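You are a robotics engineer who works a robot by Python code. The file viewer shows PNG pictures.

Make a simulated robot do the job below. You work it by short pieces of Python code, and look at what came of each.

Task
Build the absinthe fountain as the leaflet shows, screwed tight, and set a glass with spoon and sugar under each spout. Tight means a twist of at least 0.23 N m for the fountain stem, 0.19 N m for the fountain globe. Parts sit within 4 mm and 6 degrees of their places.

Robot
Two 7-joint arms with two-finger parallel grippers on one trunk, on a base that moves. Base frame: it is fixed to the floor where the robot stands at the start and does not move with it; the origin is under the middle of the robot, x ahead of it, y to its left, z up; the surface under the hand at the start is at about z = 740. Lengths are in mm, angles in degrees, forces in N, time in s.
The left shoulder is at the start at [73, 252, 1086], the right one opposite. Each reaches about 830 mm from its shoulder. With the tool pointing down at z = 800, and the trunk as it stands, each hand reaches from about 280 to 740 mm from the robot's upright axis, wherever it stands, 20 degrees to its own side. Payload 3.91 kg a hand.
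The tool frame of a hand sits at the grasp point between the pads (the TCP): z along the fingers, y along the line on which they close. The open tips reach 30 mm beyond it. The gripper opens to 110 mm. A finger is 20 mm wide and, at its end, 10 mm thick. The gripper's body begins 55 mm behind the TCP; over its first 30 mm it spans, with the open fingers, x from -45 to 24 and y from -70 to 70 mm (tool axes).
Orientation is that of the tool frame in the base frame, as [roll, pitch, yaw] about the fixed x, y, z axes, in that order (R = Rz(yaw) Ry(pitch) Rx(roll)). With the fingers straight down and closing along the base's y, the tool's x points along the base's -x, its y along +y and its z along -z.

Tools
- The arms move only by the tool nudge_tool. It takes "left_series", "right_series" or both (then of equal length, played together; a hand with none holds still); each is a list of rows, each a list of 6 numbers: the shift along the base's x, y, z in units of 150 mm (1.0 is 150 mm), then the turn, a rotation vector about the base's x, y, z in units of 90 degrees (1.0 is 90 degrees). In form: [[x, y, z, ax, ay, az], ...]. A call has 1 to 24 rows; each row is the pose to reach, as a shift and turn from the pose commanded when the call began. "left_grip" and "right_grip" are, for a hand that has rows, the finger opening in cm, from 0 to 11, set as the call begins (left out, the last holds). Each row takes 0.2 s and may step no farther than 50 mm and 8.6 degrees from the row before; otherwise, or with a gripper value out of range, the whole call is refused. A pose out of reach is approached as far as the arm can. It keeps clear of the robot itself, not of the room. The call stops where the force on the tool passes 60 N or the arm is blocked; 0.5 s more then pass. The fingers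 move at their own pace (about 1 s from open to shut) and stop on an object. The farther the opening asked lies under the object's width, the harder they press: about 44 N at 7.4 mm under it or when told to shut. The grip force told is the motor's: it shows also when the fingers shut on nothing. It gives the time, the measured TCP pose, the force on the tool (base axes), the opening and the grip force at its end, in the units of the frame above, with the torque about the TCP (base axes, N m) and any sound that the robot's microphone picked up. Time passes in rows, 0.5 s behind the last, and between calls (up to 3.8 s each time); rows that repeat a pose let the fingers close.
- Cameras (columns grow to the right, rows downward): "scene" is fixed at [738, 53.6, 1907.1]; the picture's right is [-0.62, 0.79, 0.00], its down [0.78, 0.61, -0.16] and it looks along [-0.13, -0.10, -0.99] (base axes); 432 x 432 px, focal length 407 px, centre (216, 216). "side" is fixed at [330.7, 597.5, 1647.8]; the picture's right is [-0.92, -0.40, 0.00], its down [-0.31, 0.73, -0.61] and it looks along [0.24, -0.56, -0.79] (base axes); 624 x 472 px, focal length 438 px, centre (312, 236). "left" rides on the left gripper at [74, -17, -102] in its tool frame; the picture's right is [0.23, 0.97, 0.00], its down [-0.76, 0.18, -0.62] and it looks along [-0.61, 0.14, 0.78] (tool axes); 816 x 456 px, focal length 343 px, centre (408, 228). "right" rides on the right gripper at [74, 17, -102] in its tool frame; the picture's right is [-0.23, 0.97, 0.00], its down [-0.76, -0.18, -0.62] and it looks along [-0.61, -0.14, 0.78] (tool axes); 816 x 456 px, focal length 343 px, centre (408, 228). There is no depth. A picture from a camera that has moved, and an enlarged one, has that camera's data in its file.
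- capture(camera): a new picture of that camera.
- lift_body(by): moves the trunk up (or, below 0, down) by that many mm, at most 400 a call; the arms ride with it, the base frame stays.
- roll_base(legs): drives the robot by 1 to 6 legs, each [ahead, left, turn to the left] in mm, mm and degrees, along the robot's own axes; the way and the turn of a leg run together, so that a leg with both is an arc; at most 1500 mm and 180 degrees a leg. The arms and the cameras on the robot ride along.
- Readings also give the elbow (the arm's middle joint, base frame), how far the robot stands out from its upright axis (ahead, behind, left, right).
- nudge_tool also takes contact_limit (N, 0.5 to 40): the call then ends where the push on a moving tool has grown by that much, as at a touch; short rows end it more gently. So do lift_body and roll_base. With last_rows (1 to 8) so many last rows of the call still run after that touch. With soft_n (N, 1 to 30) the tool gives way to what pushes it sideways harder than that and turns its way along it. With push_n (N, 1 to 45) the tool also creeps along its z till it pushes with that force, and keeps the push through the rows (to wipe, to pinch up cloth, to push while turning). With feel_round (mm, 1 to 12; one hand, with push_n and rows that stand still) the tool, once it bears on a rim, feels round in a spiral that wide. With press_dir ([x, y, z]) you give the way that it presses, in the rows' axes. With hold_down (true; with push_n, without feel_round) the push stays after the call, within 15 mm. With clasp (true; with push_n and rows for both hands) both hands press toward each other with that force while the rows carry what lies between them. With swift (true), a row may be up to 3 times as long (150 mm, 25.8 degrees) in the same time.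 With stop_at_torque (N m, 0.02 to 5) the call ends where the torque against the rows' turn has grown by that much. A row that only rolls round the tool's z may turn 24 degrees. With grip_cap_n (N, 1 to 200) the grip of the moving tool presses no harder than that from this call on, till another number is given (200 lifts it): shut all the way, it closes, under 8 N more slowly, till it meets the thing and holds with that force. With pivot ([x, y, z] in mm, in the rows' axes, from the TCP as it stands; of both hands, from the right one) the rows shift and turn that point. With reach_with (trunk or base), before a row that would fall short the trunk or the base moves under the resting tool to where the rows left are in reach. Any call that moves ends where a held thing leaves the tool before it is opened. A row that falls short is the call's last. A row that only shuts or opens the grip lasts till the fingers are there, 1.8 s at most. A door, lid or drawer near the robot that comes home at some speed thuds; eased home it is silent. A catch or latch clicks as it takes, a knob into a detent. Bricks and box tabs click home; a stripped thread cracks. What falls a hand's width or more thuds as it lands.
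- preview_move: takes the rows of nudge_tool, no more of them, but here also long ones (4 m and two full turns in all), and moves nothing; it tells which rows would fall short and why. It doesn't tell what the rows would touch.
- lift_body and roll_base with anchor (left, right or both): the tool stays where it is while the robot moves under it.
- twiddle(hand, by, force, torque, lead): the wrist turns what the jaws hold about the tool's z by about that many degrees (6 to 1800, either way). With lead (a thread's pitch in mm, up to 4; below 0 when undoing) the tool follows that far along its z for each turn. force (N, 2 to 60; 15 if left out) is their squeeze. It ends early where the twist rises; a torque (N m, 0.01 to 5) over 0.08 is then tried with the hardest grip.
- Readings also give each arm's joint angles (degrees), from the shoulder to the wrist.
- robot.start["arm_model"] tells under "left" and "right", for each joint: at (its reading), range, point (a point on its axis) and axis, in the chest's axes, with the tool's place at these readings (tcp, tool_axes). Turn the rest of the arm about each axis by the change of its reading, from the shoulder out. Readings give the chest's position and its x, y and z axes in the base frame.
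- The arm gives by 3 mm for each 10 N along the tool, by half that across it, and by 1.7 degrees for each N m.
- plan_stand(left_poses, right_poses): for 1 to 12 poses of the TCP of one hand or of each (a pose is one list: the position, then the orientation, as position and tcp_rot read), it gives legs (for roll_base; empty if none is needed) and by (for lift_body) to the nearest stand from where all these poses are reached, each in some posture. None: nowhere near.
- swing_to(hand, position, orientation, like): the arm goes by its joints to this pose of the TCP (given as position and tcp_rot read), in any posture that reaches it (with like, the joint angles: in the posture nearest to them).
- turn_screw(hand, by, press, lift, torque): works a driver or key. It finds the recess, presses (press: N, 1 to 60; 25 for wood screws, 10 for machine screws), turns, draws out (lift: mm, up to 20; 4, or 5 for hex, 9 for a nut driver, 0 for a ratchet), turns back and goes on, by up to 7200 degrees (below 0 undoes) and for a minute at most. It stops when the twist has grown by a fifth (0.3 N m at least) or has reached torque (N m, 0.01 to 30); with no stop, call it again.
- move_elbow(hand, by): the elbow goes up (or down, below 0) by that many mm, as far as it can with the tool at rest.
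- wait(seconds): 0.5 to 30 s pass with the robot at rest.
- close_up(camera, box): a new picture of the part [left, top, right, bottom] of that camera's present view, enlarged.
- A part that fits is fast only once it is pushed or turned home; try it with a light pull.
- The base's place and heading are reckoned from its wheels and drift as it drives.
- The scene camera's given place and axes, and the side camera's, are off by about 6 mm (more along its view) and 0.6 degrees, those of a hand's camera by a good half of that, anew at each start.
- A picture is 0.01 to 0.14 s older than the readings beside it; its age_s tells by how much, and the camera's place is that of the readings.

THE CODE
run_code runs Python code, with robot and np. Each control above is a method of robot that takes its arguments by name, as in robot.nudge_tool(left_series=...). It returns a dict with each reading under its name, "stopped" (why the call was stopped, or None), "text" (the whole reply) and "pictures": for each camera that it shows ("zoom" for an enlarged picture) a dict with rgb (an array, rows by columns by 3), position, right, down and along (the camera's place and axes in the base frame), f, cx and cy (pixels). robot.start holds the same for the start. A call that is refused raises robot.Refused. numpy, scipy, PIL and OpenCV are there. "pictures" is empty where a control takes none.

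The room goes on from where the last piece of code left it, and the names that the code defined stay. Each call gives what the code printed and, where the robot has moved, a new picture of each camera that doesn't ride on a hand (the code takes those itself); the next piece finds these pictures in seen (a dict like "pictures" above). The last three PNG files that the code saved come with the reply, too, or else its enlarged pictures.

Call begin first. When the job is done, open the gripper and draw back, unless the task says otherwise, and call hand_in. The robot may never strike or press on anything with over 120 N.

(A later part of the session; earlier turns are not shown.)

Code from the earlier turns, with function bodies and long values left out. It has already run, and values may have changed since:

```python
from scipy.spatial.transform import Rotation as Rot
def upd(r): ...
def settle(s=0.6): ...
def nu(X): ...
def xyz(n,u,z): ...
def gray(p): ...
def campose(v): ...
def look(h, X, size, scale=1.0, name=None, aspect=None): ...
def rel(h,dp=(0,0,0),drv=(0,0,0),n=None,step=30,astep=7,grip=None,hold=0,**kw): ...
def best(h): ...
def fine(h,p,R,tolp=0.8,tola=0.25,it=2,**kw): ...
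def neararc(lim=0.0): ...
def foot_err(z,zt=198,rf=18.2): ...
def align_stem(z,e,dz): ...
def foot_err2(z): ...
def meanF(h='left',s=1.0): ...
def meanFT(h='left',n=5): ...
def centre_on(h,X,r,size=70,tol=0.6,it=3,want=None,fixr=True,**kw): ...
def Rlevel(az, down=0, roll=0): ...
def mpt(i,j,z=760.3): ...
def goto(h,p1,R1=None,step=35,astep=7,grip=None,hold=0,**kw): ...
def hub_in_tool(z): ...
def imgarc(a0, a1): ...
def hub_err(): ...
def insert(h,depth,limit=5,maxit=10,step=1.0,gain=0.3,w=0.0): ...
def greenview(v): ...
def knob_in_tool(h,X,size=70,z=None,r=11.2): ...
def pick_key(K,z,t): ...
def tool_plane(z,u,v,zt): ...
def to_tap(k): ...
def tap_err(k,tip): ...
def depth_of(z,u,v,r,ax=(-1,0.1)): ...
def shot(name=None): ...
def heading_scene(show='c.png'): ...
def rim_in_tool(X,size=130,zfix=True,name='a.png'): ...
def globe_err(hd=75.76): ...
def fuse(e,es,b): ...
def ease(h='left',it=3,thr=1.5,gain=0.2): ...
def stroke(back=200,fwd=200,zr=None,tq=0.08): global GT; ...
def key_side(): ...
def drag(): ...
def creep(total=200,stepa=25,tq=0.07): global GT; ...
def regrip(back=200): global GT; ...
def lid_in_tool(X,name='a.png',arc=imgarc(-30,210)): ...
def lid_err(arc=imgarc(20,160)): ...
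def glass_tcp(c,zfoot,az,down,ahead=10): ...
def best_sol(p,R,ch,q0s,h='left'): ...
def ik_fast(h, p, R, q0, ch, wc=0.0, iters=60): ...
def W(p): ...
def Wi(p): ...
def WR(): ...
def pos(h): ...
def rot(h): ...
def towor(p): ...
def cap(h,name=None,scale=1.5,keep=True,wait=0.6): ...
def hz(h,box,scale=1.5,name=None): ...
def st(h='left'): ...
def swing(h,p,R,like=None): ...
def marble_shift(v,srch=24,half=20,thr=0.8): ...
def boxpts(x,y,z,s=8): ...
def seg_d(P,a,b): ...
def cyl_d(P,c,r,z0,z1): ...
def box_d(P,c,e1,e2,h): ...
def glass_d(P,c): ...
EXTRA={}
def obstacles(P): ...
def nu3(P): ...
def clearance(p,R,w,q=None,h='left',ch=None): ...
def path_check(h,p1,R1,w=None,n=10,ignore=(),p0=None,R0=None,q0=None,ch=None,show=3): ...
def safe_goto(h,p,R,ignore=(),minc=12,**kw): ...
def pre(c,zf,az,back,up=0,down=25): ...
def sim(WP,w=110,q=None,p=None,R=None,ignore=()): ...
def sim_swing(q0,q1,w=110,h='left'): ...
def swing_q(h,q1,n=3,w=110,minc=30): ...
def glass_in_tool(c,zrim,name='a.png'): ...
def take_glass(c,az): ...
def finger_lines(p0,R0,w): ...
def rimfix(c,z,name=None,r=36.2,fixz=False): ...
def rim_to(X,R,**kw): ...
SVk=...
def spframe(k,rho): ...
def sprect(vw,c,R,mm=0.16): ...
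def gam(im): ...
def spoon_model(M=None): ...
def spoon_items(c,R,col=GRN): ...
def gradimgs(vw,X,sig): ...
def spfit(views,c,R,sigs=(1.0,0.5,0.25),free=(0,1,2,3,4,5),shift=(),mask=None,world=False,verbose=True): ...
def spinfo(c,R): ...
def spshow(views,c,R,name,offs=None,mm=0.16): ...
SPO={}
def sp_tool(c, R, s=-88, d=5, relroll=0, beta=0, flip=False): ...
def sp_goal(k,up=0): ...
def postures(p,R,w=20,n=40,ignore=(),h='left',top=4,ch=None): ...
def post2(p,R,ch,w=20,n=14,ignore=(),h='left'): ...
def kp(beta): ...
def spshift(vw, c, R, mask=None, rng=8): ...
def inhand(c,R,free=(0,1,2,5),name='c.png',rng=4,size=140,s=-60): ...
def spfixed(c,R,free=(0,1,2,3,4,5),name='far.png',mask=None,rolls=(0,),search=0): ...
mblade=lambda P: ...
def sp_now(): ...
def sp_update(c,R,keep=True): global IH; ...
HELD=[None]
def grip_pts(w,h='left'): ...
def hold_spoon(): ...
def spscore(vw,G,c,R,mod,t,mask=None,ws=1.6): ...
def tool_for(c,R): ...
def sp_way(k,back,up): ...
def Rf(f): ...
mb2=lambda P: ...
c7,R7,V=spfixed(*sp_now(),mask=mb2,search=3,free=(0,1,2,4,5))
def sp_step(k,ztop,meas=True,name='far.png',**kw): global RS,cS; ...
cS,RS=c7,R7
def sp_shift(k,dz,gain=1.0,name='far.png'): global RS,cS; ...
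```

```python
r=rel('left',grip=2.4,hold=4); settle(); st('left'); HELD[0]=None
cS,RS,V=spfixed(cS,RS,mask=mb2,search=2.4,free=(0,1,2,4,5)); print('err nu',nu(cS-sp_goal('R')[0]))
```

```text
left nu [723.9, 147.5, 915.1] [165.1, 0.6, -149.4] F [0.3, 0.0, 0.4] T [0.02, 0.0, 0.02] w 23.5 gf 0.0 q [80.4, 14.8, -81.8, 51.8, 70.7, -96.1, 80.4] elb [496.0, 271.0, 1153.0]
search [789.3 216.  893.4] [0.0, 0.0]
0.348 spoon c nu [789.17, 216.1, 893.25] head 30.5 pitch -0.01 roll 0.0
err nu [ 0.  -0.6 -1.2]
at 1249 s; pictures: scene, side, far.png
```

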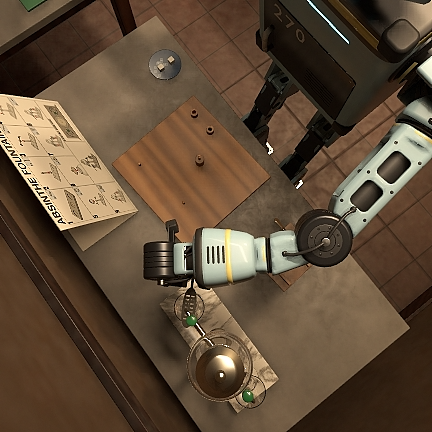

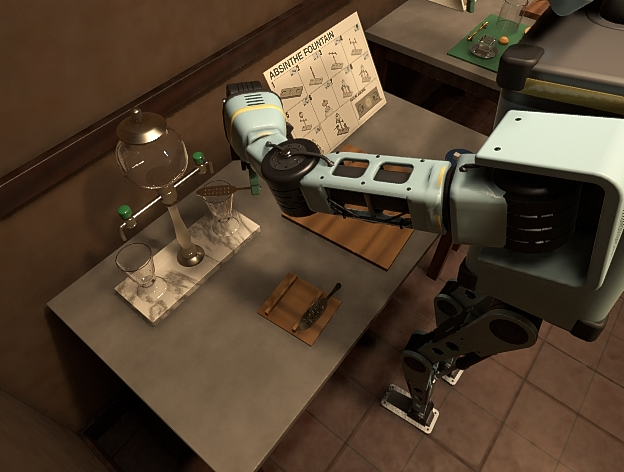

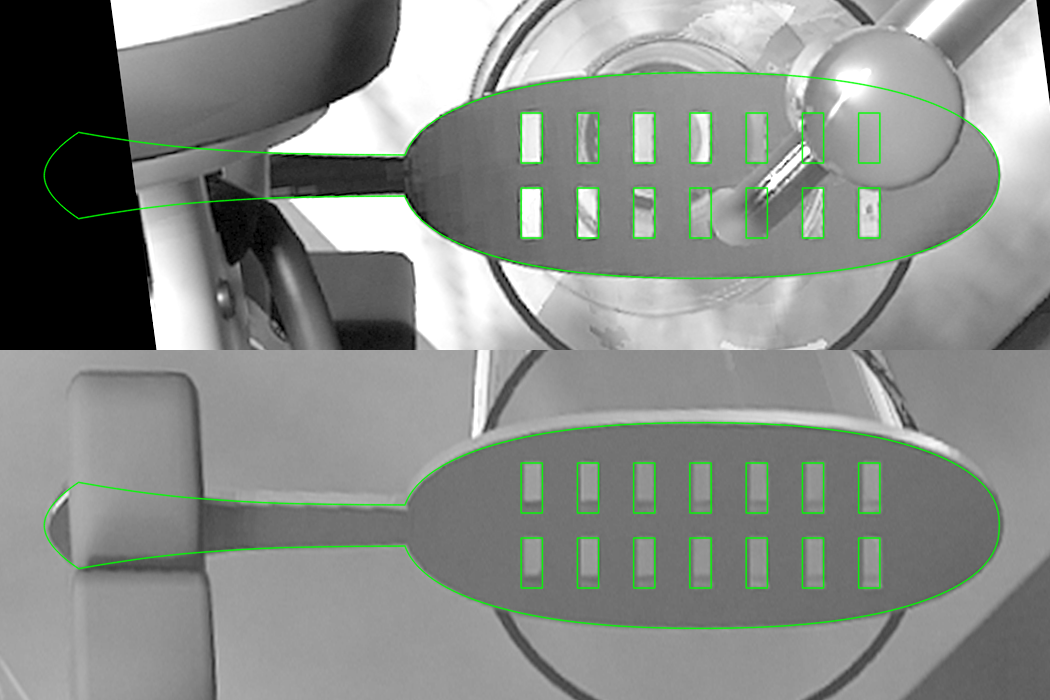

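```python
SPL={'R':(cS.copy(),RS)}
def spoon_obs(c,R):
    e=R.apply([1,0,0]);w=R.apply([0,1,0])
    return lambda P:np.minimum(box_d(P,c-[0,0,1.5],e,w,np.array([48,17,1.6])),box_d(P,c-77*e-[0,0,1.5],e,w,np.array([29,7,1.8])))
r=rel('left',grip=3.6,hold=3)
r=rel('left',rot('left').apply([6,0,-28]),step=7,contact_limit=3); settle(); st('left')
EXTRA['spoonR']=spoon_obs(*SPL['R'])
cN,RN=SPO['near']; spinfo(cN,RN)
RN=RN*Rot.from_euler('x',-3,degrees=True)
pgN,RgN=sp_tool(cN,RN,s=-90,d=5.0,relroll=15)
Rc=rot('left')
def Rf(f): return Rot.from_rotvec(f*(Rc*RgN.inv()).as_rotvec())*RgN
route=[(xyz(630,190,940),Rf(0.9)),(xyz(590,240,925),Rf(0.45)),(xyz(530,220,860),Rf(0.05)),(pgN-RgN.apply([0,0,55]),RgN)]
sim(route,w=36,ignore=('leaflet',))
```

```text
left nu [726.6, 138.9, 942.9] [165.1, 0.6, -149.4] F [-0.7, 0.3, -0.6] T [0.0, 0.02, 0.0] w 35.8 gf 0.1 q [83.6, 15.0, -82.9, 54.0, 73.4, -98.2, 82.2] elb [505.0, 271.0, 1167.0]
spoon c nu [456.68, 281.2, 756.5] head 75.5 pitch 3.15 roll -29.69
  clear [(('finger', 'spoonR'), 12), (('body', 'manifold'), 55), (('body', 'spout'), 56)] q [87, 37, -95, 91, 81, -91, 103] mg 18 e 0
    at [630. 190. 940.] elb [ 461.  391. 1192.]
  clear [(('finger', 'spoonR'), 70), (('forearm', 'globe'), 92), (('body', 'spoonR'), 93)] q [83, 54, -94, 110, 69, -78, 127] mg 26 e 0
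    at [590. 240. 925.] elb [ 393.  467. 1189.]
  clear [(('finger', 'rack'), 51), (('finger', 'table'), 83), (('finger', 'spoonR'), 119)] q [54, 57, -79, 122, 39, -76, 155] mg 17 e 0
    at [530. 220. 860.] elb [ 333.  478. 1111.]
  clear [(('finger', 'rack'), 19), (('finger', 'table'), 48), (('finger', 'board'), 84)] q [10, 47, -48, 133, 14, -87, 148] mg 11 e 0
    at [431. 188. 826.] elb [ 209.  443. 1011.]
at 1253 s; pictures: scene, side
```

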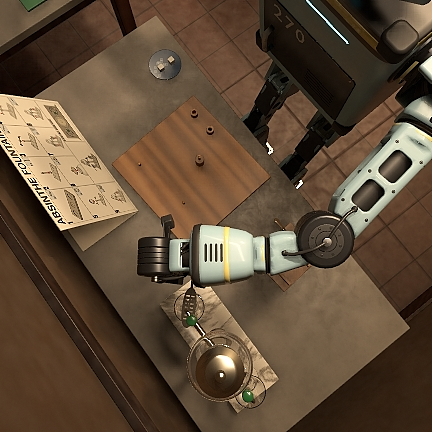

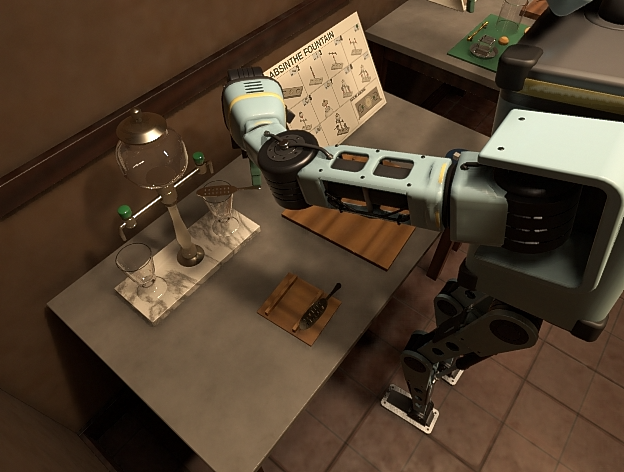

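```python
cN,RN,o=spfit(SVk['near'][:2],cN,RN,sigs=(.4,.25)); spshow(SVk['near'][:2],cN,RN,'near.png')
rollN=-np.degrees(np.arcsin(RN.apply([0,1,0])[2]))
pgN,RgN=sp_tool(cN,RN,s=-90,d=5.0,relroll=rollN-17)
route=[(xyz(680,150,950),Rc),(xyz(630,190,945),Rf(0.9)),(xyz(590,240,925),Rf(0.45)),(xyz(530,220,860),Rf(0.05))]
for i,(p,R) in enumerate(route):
    safe_goto('left',p,R,ignore=('leaflet',),step=18,astep=4,minc=10); st('left')
```

```text
spoon c nu [456.59, 281.24, 756.35] head 75.54 pitch 2.95 roll -31.78
   score 0.345 shifts []
left nu [678.4, 150.1, 950.2] [165.1, 0.5, -149.4] F [-0.4, 0.0, 0.1] T [0.02, 0.02, -0.03] w 35.8 gf 0.1 q [81.3, 24.5, -81.4, 73.9, 74.0, -101.4, 92.1] elb [486.0, 326.0, 1159.0]
left nu [628.8, 188.4, 943.9] [168.2, 1.9, -144.9] F [0.1, 0.4, 0.7] T [-0.02, 0.0, 0.02] w 35.8 gf 0.0 q [78.4, 36.9, -81.0, 91.8, 73.8, -98.8, 102.1] elb [452.0, 389.0, 1158.0]
left nu [591.6, 242.2, 925.7] [-177.7, 5.4, -124.7] F [0.1, 0.2, -0.5] T [0.0, 0.0, 0.0] w 35.8 gf 0.2 q [69.8, 53.6, -77.4, 110.0, 64.3, -86.2, 123.5] elb [380.0, 465.0, 1151.0]
left nu [528.5, 218.4, 859.3] [-164.4, 3.4, -106.9] F [0.4, -0.4, -0.7] T [-0.02, 0.03, 0.01] w 35.8 gf 0.0 q [55.9, 57.4, -81.1, 122.7, 39.4, -75.5, 155.6] elb [337.0, 476.0, 1116.0]
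at 1262 s; pictures: scene, side, near.png
```

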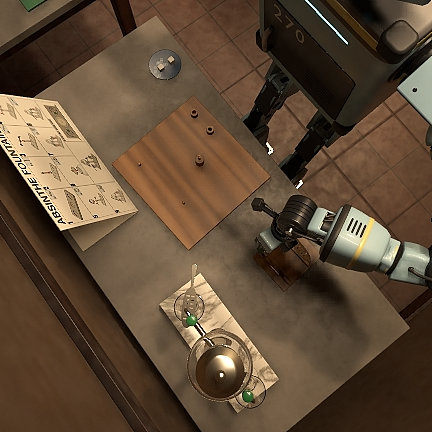

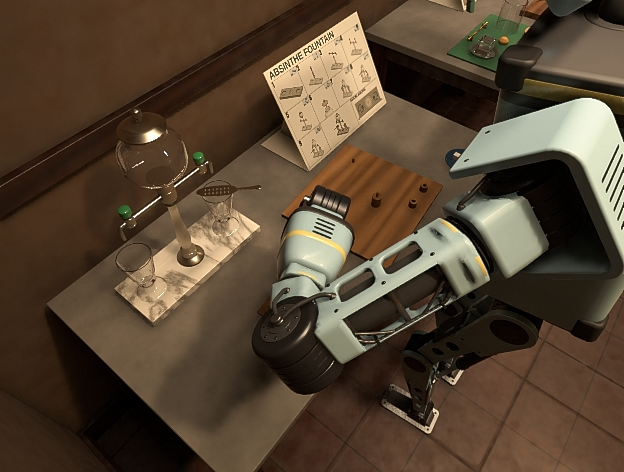

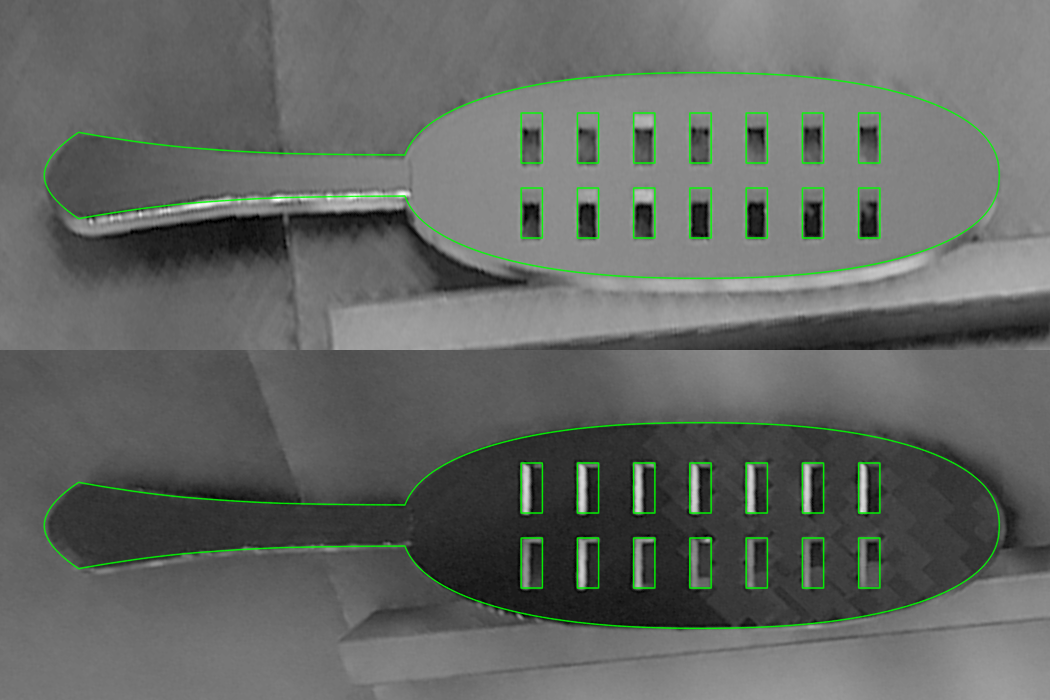

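```python
r=upd(robot.move_elbow(hand='left',by=-150)); print(r['stopped']); r=rel('left',grip=2.2,hold=3); st('left')
ph=pgN-RgN.apply([0,0,60]); safe_goto('left',ph,RgN,step=15); fine('left',ph,RgN); st('left')
c1,R1,vA,tp,tR=inhand(cN,RN,name='a.png'); print('handle pt in tool',tR.inv().apply(c1+R1.apply([-90,0,-1.7])-tp))
ph=pgN-RgN.apply([0,0,22]); safe_goto('left',ph,RgN,step=10,ignore=[('finger','rack')],minc=8,contact_limit=3); fine('left',ph,RgN); st('left')
c2,R2,vB,tp,tR=inhand(cN,RN); print('handle pt in tool',tR.inv().apply(c2+R2.apply([-90,0,-1.7])-tp))
```

```text
None
left nu [528.3, 218.9, 858.5] [-164.5, 3.4, -106.9] F [0.2, -0.1, -0.7] T [-0.01, -0.01, 0.0] w 21.7 gf 0.0 q [12.3, 32.0, -23.3, 122.5, 21.3, -97.2, 119.6] elb [227.0, 381.0, 966.0]
left nu [428.5, 188.3, 831.2] [-162.7, 2.8, -104.1] F [0.5, -0.3, 0.7] T [0.0, 0.0, -0.02] w 21.7 gf 0.1 q [-5.4, 31.8, -27.1, 133.9, 7.3, -92.3, 127.7] elb [137.0, 376.0, 967.0]
spoon c nu [454.32, 279.23, 756.54] head 75.7 pitch 2.85 roll -31.79
   score 0.254 shifts []
hand-cam minus given [-2.3 -2.   0.2]
handle pt in tool [ 2.3  0.5 83.9]
left nu [441.8, 188.7, 795.5] [-162.8, 3.3, -104.8] F [0.1, 0.2, -0.1] T [0.05, 0.0, 0.01] w 21.7 gf 0.1 q [-4.2, 31.2, -28.4, 126.4, 6.7, -86.3, 126.8] elb [144.0, 374.0, 961.0]
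spoon c nu [455.71, 279.76, 755.78] head 75.57 pitch 2.94 roll -31.78
   score 0.342 shifts []
hand-cam minus given [-0.9 -1.5 -0.6]
handle pt in tool [ 1.7  1.4 47. ]
at 1277 s; pictures: scene, side, a.png, c.png
```

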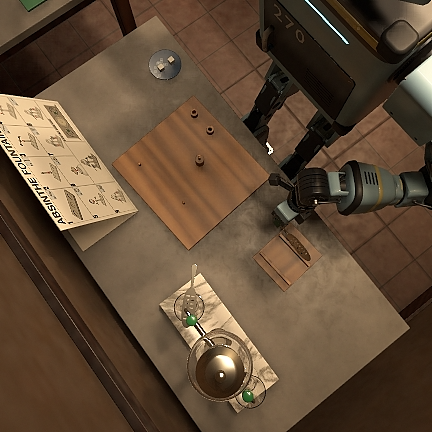

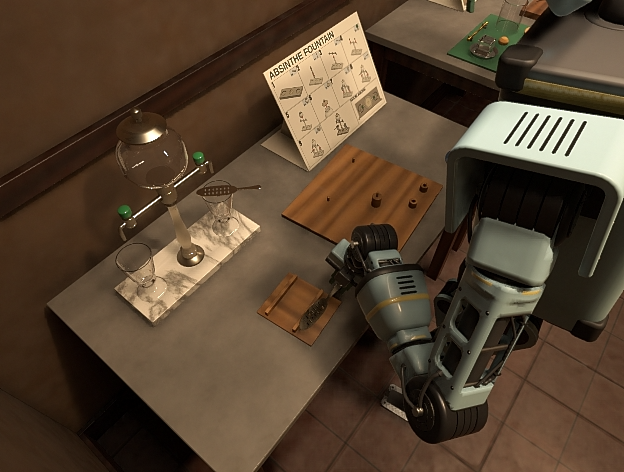

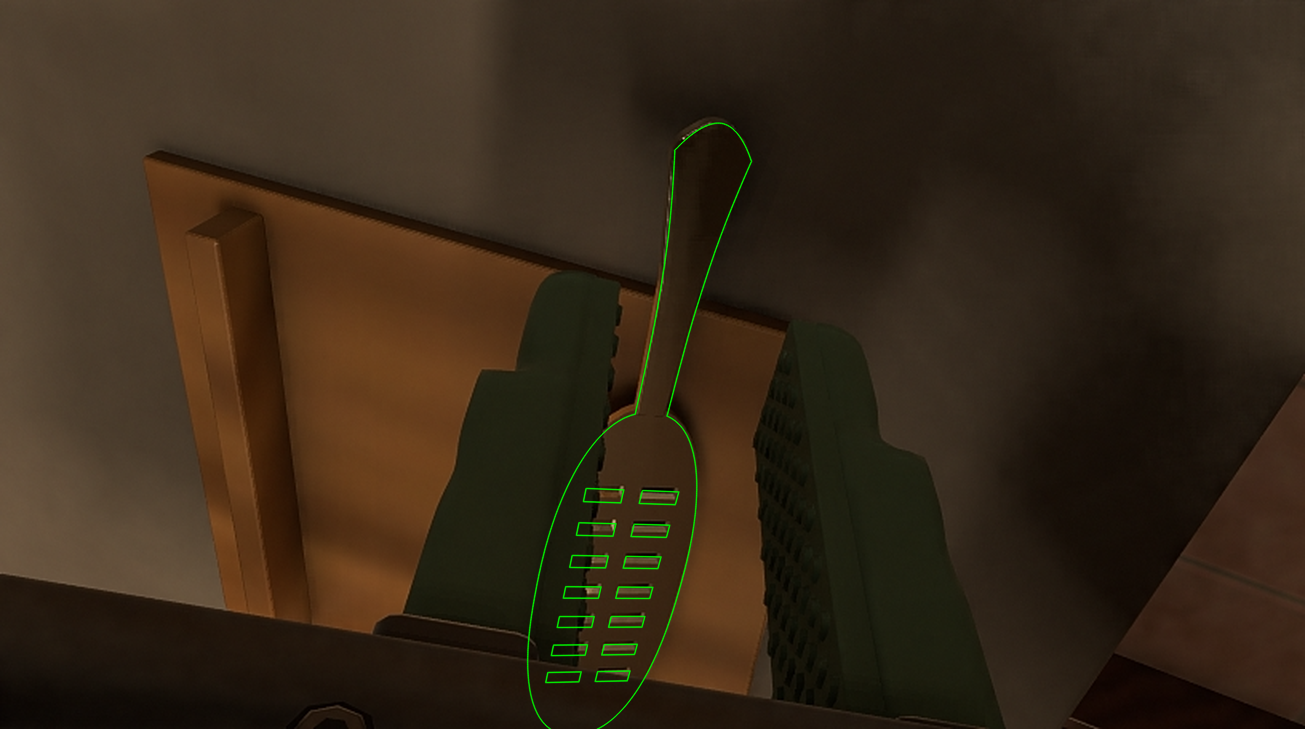

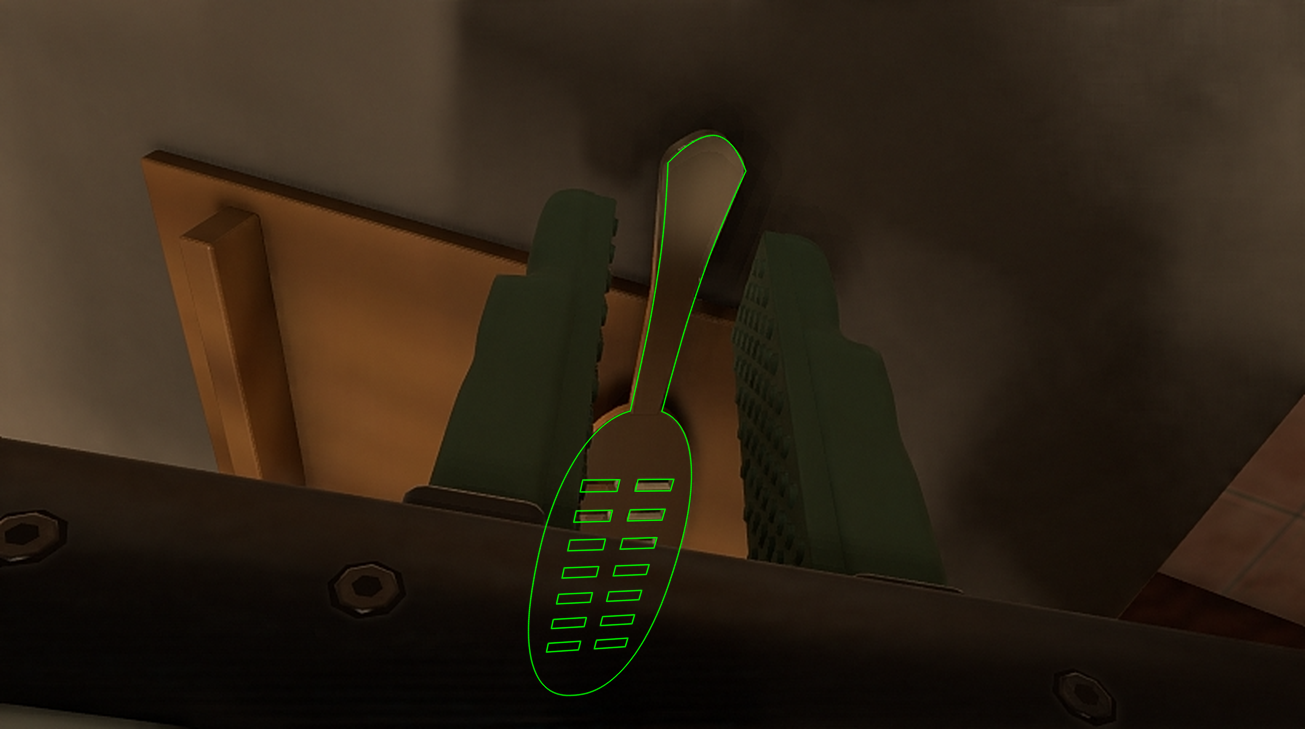

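```python
Rt=rot('left')
r=rel('left',Rt.apply([2.5,0.9,13]),n=6,hold=1,contact_limit=3); settle()
r=rel('left',grip=1.85,hold=3); settle(); st('left')
tp,tR=best('left'); vD=look('left',tp+tR.apply([0,0,25]),70,1.4,'b.png')
r=rel('left',Rt.apply([0,0,9.5]),n=14,hold=1,contact_limit=2.5); settle(); st('left')
tp,tR=best('left'); print('lowest box corner',min((tp+tR.apply([x,y,30]))[2] for x in(-10,10) for y in (-19.3,19.3)))
print('handle (hand-cam est) in tool',tR.inv().apply(c2+R2.apply([-90,0,-1.7])-tp),'fixed',tR.inv().apply(cN+RN.apply([-90,0,-1.7])-tp))
vD=look('left',tp+tR.apply([0,0,25]),70,1.4,'a.png'); print(meanF('left'))
```

```text
left nu [443.3, 187.3, 785.3] [-162.8, 3.3, -104.8] F [0.1, -0.3, 0.0] T [0.02, -0.03, -0.01] w 18.7 gf 0.1 q [-4.0, 30.4, -28.8, 124.2, 6.0, -84.6, 126.6] elb [143.0, 369.0, 960.0]
left nu [448.9, 187.7, 774.4] [-162.8, 3.3, -104.8] F [0.2, 0.5, 0.2] T [0.01, -0.01, -0.03] w 18.7 gf 0.1 q [-3.5, 29.8, -29.1, 122.1, 5.8, -83.1, 126.2] elb [146.0, 365.0, 956.0]
lowest box corner 740.0261449586145
handle (hand-cam est) in tool [-1.4  2.  25.9] fixed [-2.9  1.1 25.7]
[-0.1  0.1  0.1]
at 1287 s; pictures: scene, side, b.png, a.png
```

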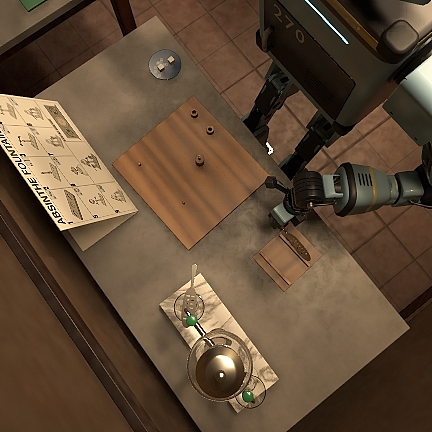

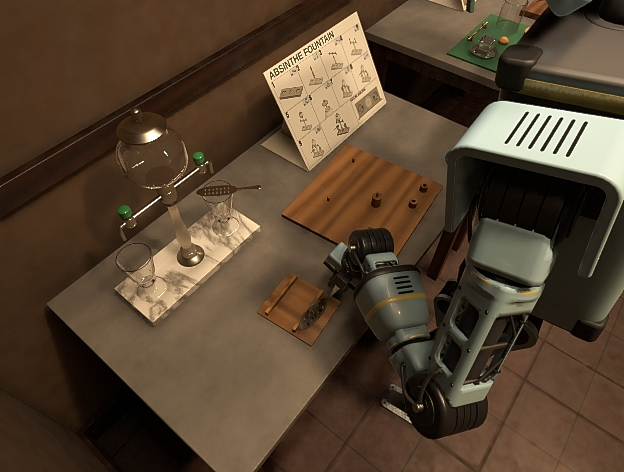

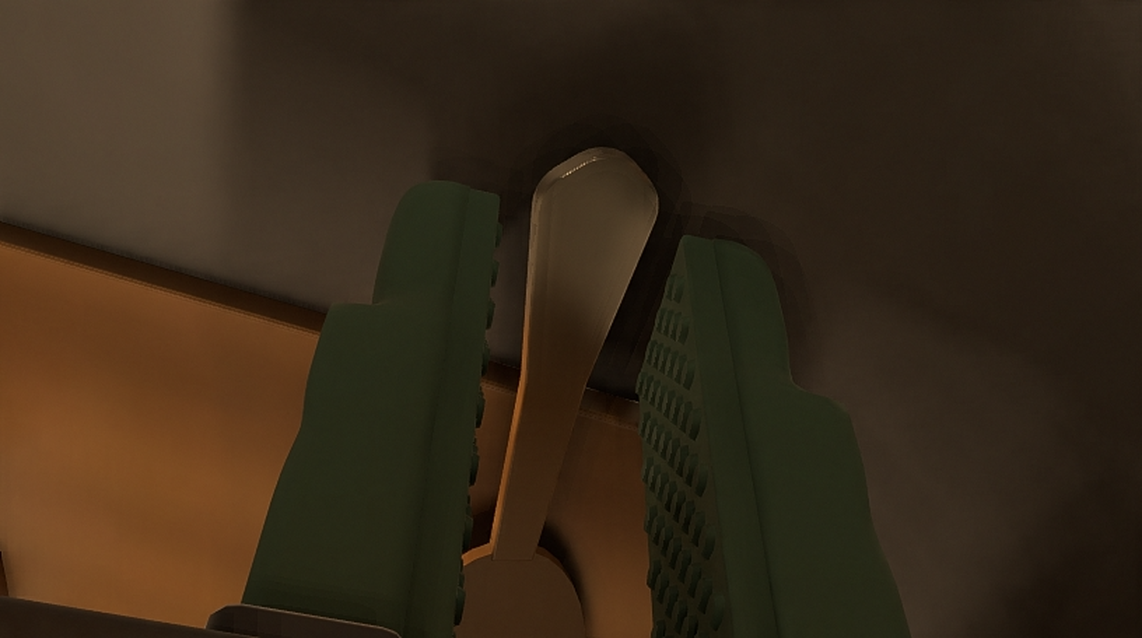

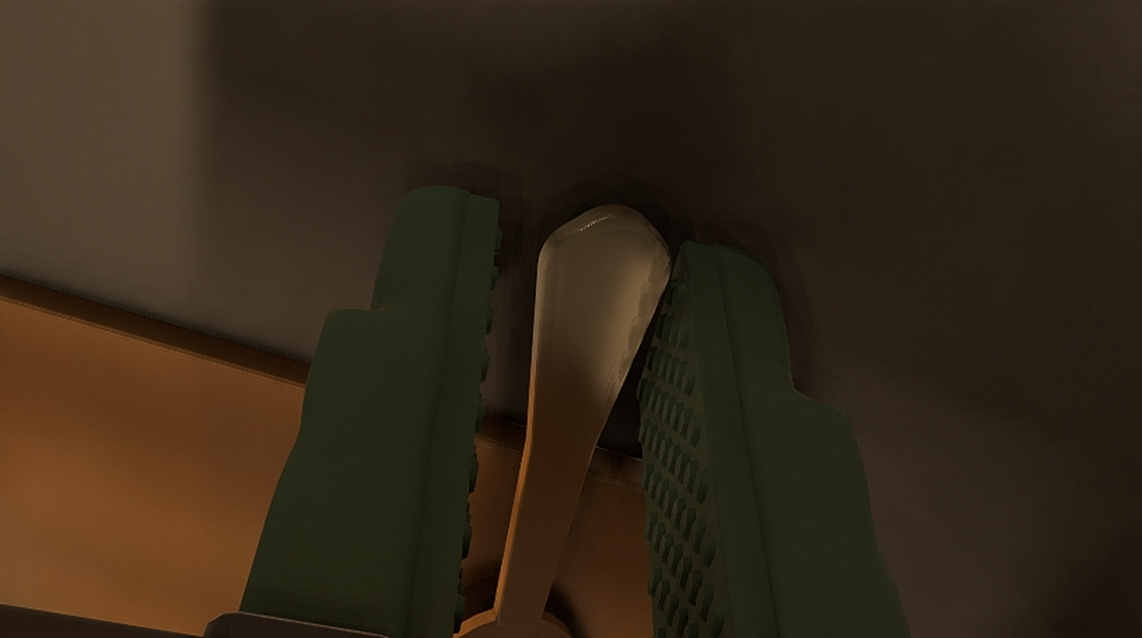

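```python
r=rel('left',Rt.apply([0.5,1.2,1.0]),n=5,hold=2,contact_limit=2.0); settle(); st('left')
tp,tR=best('left'); print('lowest box corner',min((tp+tR.apply([x,y,30]))[2] for x in(-10,10) for y in (-19.3,19.3)))
vD=look('left',tp+tR.apply([0,0,25]),70,1.4,'a.png'); print(meanF('left'))
```

```text
STOP: stopped in row 2 (left hand): the force on the tool changed by as much as was asked; the commanded pose now lies on the row's line, as far along as the tool got
left nu [448.6, 187.9, 774.1] [-163.0, 3.2, -104.8] F [-2.1, -0.5, 3.6] T [-0.04, 0.09, 0.01] w 18.8 gf 0.4 q [-3.6, 29.8, -28.9, 122.0, 6.0, -83.0, 126.1] elb [146.0, 365.0, 956.0]
lowest box corner 739.0991538407189
[-1.6 -0.5  2.4]
at 1290 s; pictures: scene, side, a.png
```

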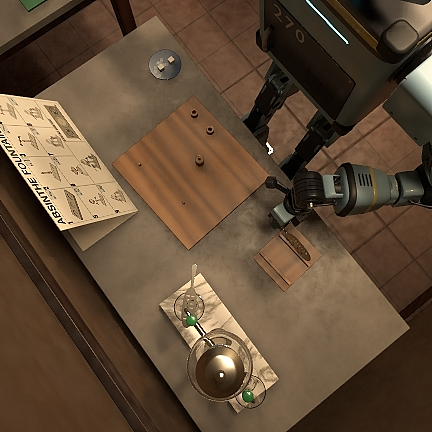

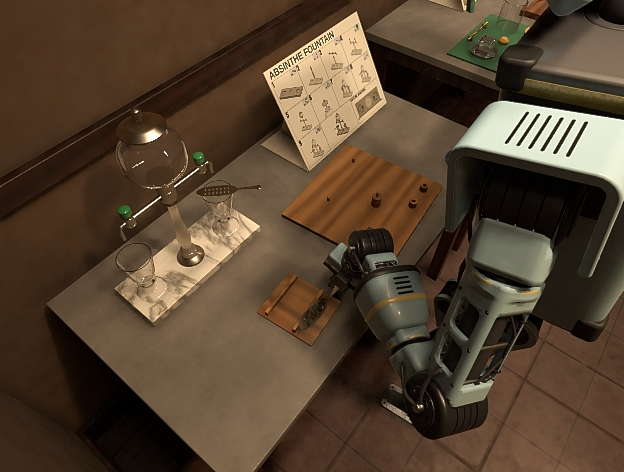

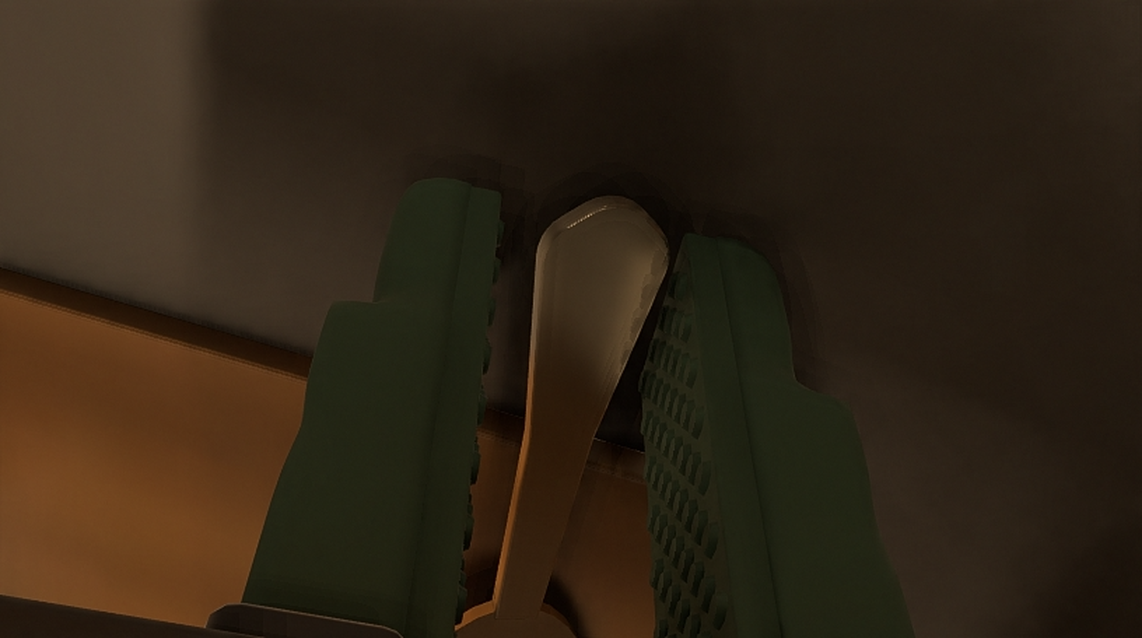

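```python
r=rel('left',grip=0,hold=7,grip_cap_n=25); settle(); st('left'); print(meanF('left'))
tp,tR=best('left'); ref0=look('left',tp+tR.apply([-15,0,25]),70,1.4,'b.png')
c4,R4,V=spfixed(cN,RN,mask=mb2,search=4,name=None); IH=(tR.inv().apply(c4-tp),tR.inv()*R4); print(IH[0],IH[1].as_euler('xyz',degrees=True), 'handle',IH[0]+IH[1].apply([-95,0,-1.7]))
r=rel('left',Rt.apply([0,0,-11]),n=5,hold=1); settle(); st('left')
upd(robot.wait(seconds=4)); c5,R5,V=spfixed(*sp_now(),mask=mb2,search=4,name='near.png'); sp_update(c5,R5,False); print(meanF('left'))
tp,tR=best('left'); vD=look('left',tp+tR.apply([-15,0,25]),70,1.4,'a.png')
```

```text
left nu [448.5, 188.2, 773.6] [-162.8, 3.4, -104.8] F [0.0, -0.3, 0.1] T [0.01, -0.02, 0.0] w 12.9 gf 22.4 q [-3.6, 29.8, -29.0, 121.9, 5.6, -82.9, 126.1] elb [146.0, 365.0, 956.0]
[ 0.1  0.2 -0.3]
search [456.6 282.  756.4] [0.0, 0.0]
0.366 spoon c nu [456.27, 282.13, 756.24] head 76.88 pitch 2.8 roll -31.69
[-92.6   1.6  23.6] [165.5  -0.1 178.2] handle [ 2.4 -1.8 25.1]
left nu [445.2, 188.3, 784.7] [-162.9, 3.4, -104.8] F [0.7, -0.2, -1.9] T [-0.03, -0.02, 0.01] w 12.9 gf 22.9 q [-3.9, 30.0, -28.7, 124.0, 5.7, -84.7, 126.1] elb [144.0, 366.0, 959.0]
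search [453.6 280.8 765.7] [0.4, 0.4]
0.364 spoon c nu [453.68, 281.23, 766.23] head 76.98 pitch 2.86 roll -32.52
in hand change [0.6 0.3 1.1] [-0.8 -0.1  0.1]
[ 0.  -0.1 -0.4]
at 1303 s; pictures: scene, side, b.png, near.png, a.png
```

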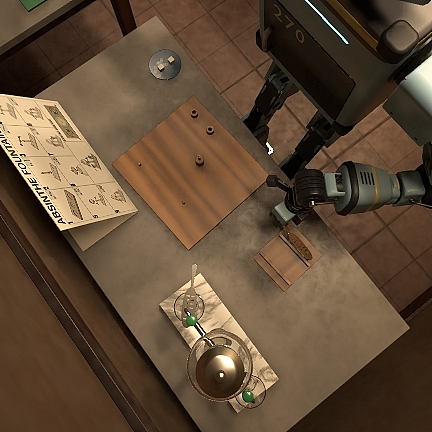

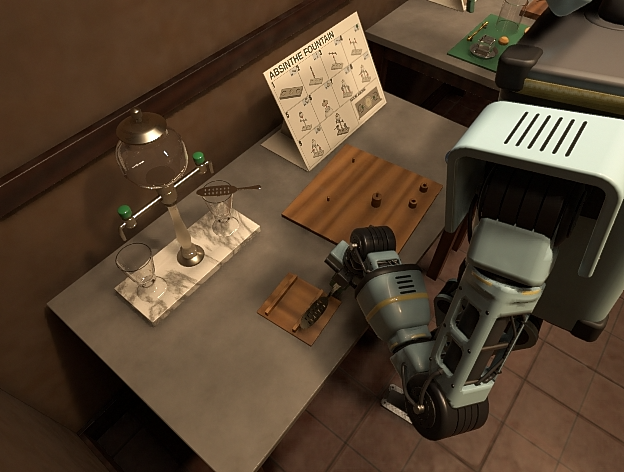

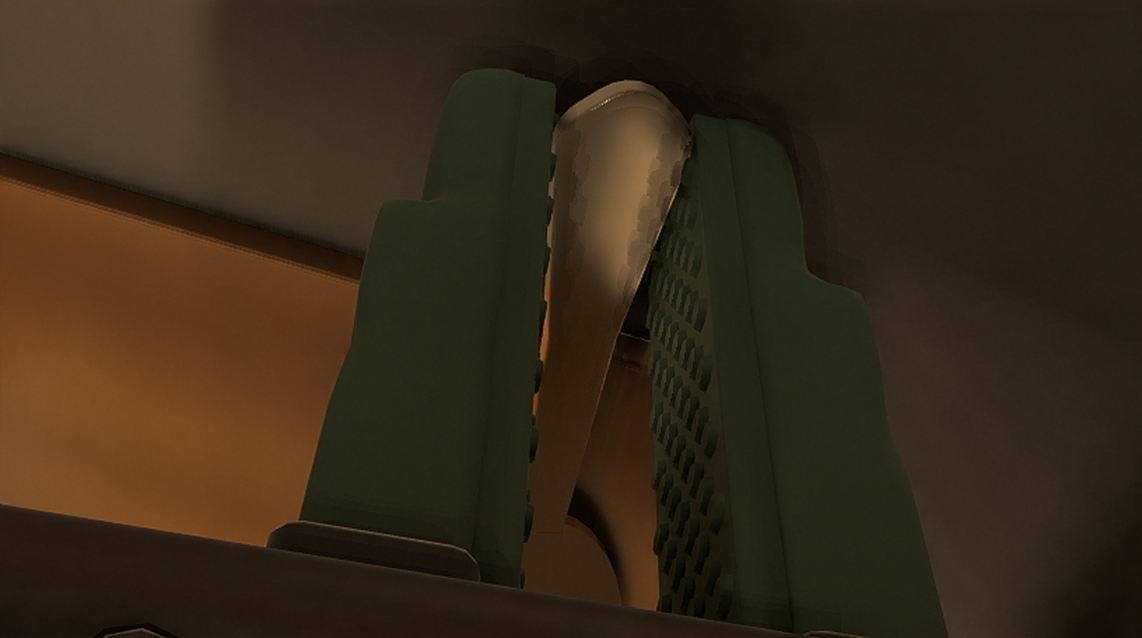

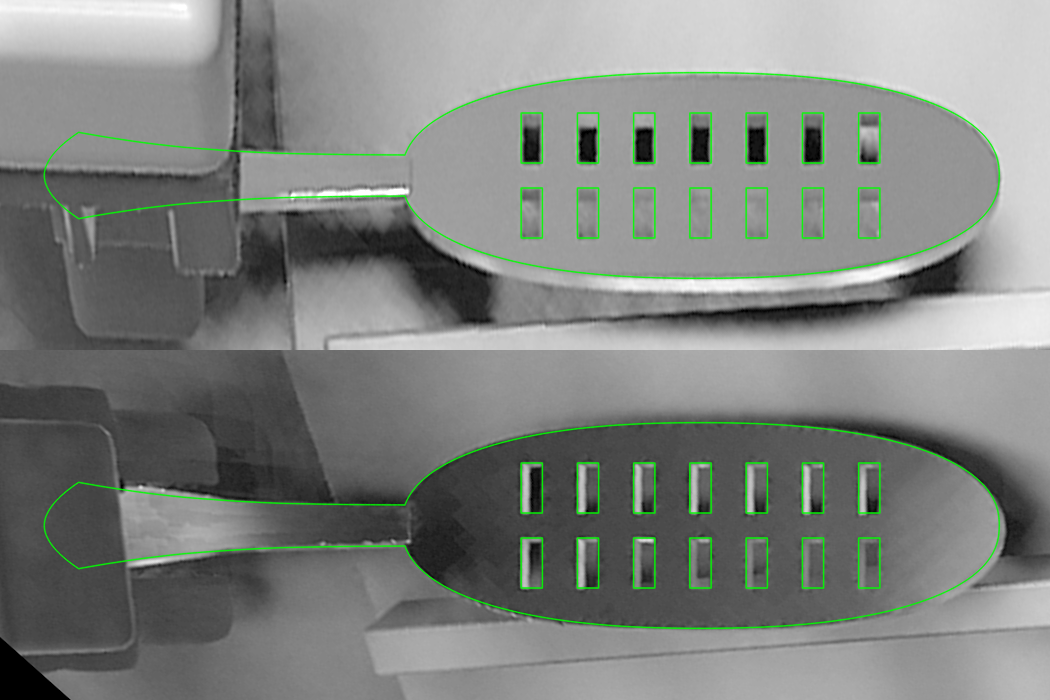

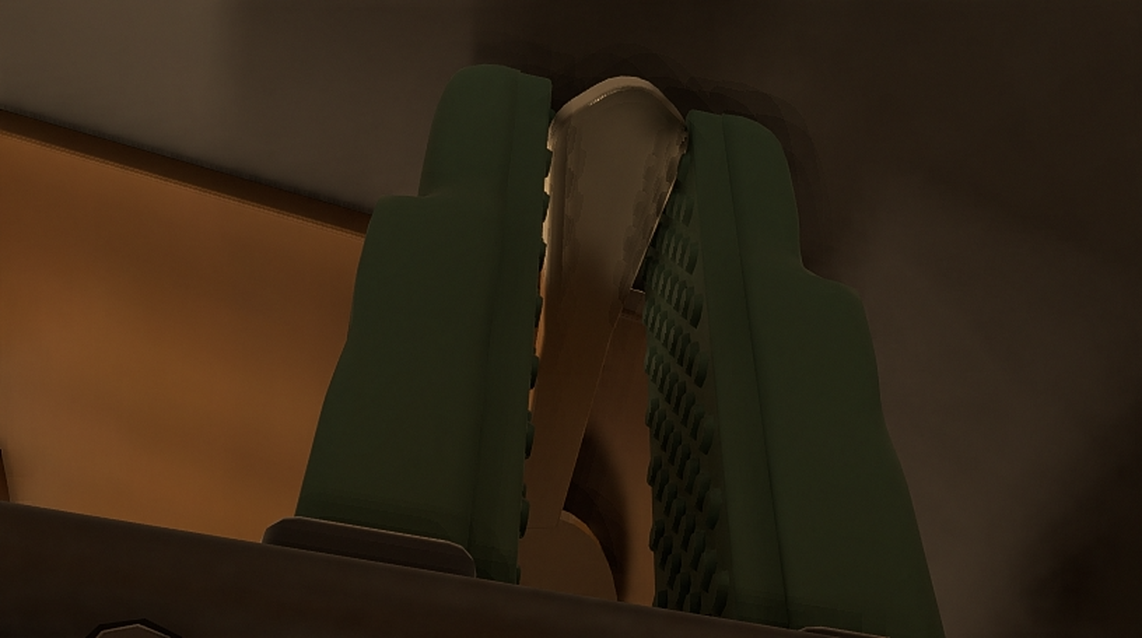

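```python
sp_update(c5,R5); hold_spoon()
Rp=sp_way('L',0,0)[1]; R0_=rot('left'); print((Rp*R0_.inv()).as_rotvec(degrees=True))
def Rf(f): return Rot.from_rotvec(f*(Rp*R0_.inv()).as_rotvec())*R0_
first=(pos('left')+Rt.apply([0,0,-15])+[10,0,22],R0_)
route=[first,(xyz(500,330,825),Rf(0.15)),(xyz(530,450,825),Rf(0.55)),(xyz(590,520,850),Rf(1)),(xyz(620,540,935),Rf(1)),sp_way('L',70,16),sp_way('L',0,11),sp_way('L',0,3)]
sim(route,w=13,ignore=('leaflet',))
```

```text
in hand change [0.6 0.3 1.1] [-0.8 -0.1  0.1]
[  40.4    9.6 -131.4]
  clear [(('finger', 'rack'), -16), (('finger', 'table'), 14), (('body', 'rack'), 64)] q [-3, 28, -25, 130, 7, -92, 123] mg 14 e 0
    at [450. 190. 821.] elb [147. 360. 954.]
  clear [(('finger', 'rack'), 15), (('finger', 'table'), 47), (('body', 'rack'), 89)] q [-1, 49, -13, 119, 33, -79, 97] mg 15 e 0
    at [500. 330. 825.] elb [ 174.  459. 1025.]
  clear [(('finger', 'rack'), 19), (('finger', 'table'), 51), (('finger', 'marble'), 90)] q [9, 66, -23, 102, 52, -66, 36] mg 26 e 0
    at [530. 450. 825.] elb [ 212.  514. 1108.]
  clear [(('finger', 'table'), 55), (('finger', 'marble'), 71), (('finger', 'G2'), 73)] q [29, 66, -35, 86, 55, -67, -35] mg 44 e 0
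    at [590. 520. 850.] elb [ 259.  511. 1119.]
  clear [(('finger', 'G2'), 42), (('finger', 'marble'), 78), (('finger', 'spout'), 81)] q [39, 68, -33, 85, 59, -77, -40] mg 38 e 0
    at [620. 540. 935.] elb [ 278.  516. 1143.]
  clear [(('finger', 'G2'), 17), (('finger', 'spout'), 43), (('finger', 'tap'), 69)] q [55, 56, -37, 61, 54, -78, -54] mg 36 e 0
    at [683. 571. 935.] elb [ 346.  480. 1129.]
  clear [(('finger', 'G2'), 12), (('finger', 'spout'), 40), (('body', 'manifold'), 41)] q [62, 47, -41, 55, 49, -79, -51] mg 36 e 0
    at [731. 521. 930.] elb [ 391.  444. 1124.]
  clear [(('finger', 'G2'), 4), (('body', 'manifold'), 40), (('body', 'spout'), 43)] q [62, 47, -42, 54, 49, -78, -51] mg 36 e 0
    at [731. 521. 922.] elb [ 391.  443. 1122.]
at 1303 s; pictures: scene, side
```

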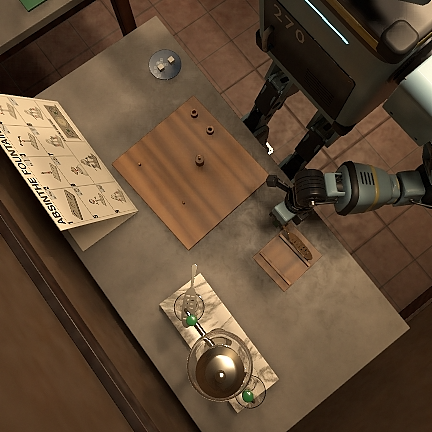

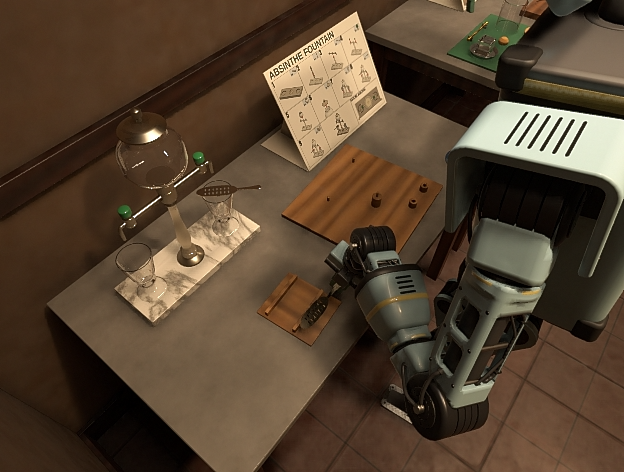

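```python
for i,(p,R) in enumerate(route[:5]):
    safe_goto('left',p,R,ignore=('leaflet',)+(('rack',) if i==0 else ()),step=13,astep=3.5); st('left')
c6,R6,V=spfixed(*sp_now(),mask=mb2,search=4,name='near.png'); sp_update(c6,R6,False)
tp,tR=best('left'); vD=look('left',tp+tR.apply([-15,0,25]),70,1.4,'a.png')
```

```text
left nu [450.0, 189.0, 821.8] [-162.9, 3.4, -104.8] F [0.1, 0.0, 0.2] T [-0.01, 0.02, -0.01] w 12.9 gf 23.0 q [-2.5, 30.3, -26.7, 129.7, 8.1, -91.5, 125.3] elb [154.0, 369.0, 961.0]
left nu [499.9, 329.8, 823.2] [-166.6, 8.0, -124.4] F [1.2, -0.8, -0.8] T [-0.01, 0.02, 0.03] w 12.9 gf 22.5 q [-0.3, 50.8, -15.8, 118.5, 33.6, -76.8, 100.0] elb [177.0, 464.0, 1034.0]
left nu [528.4, 450.1, 826.4] [177.5, 12.1, 179.0] F [0.3, 0.4, -0.1] T [-0.02, 0.05, 0.02] w 12.9 gf 21.9 q [9.5, 67.2, -24.3, 101.8, 52.0, -64.9, 36.5] elb [213.0, 516.0, 1112.0]
left nu [590.4, 521.3, 850.2] [164.4, -0.6, 118.6] F [-0.2, 0.0, -0.9] T [0.0, -0.02, -0.01] w 12.8 gf 22.7 q [29.4, 65.8, -35.5, 85.4, 54.3, -66.8, -34.6] elb [262.0, 508.0, 1119.0]
left nu [620.8, 540.3, 935.2] [164.7, -0.4, 118.4] F [0.5, -0.3, -0.5] T [0.01, 0.01, -0.05] w 12.8 gf 21.6 q [39.2, 67.2, -32.8, 84.1, 58.7, -77.6, -40.9] elb [279.0, 512.0, 1141.0]
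search [687.9 477.4 916.1] [2.8, 2.8]
0.165 spoon c nu [689.35, 478.58, 917.7] head -59.93 pitch -2.45 roll 5.44
in hand change [-0.2  3.9 -6.4] [ 5.5  2.4 -0.2]
at 1323 s; pictures: scene, side, near.png, a.png
```

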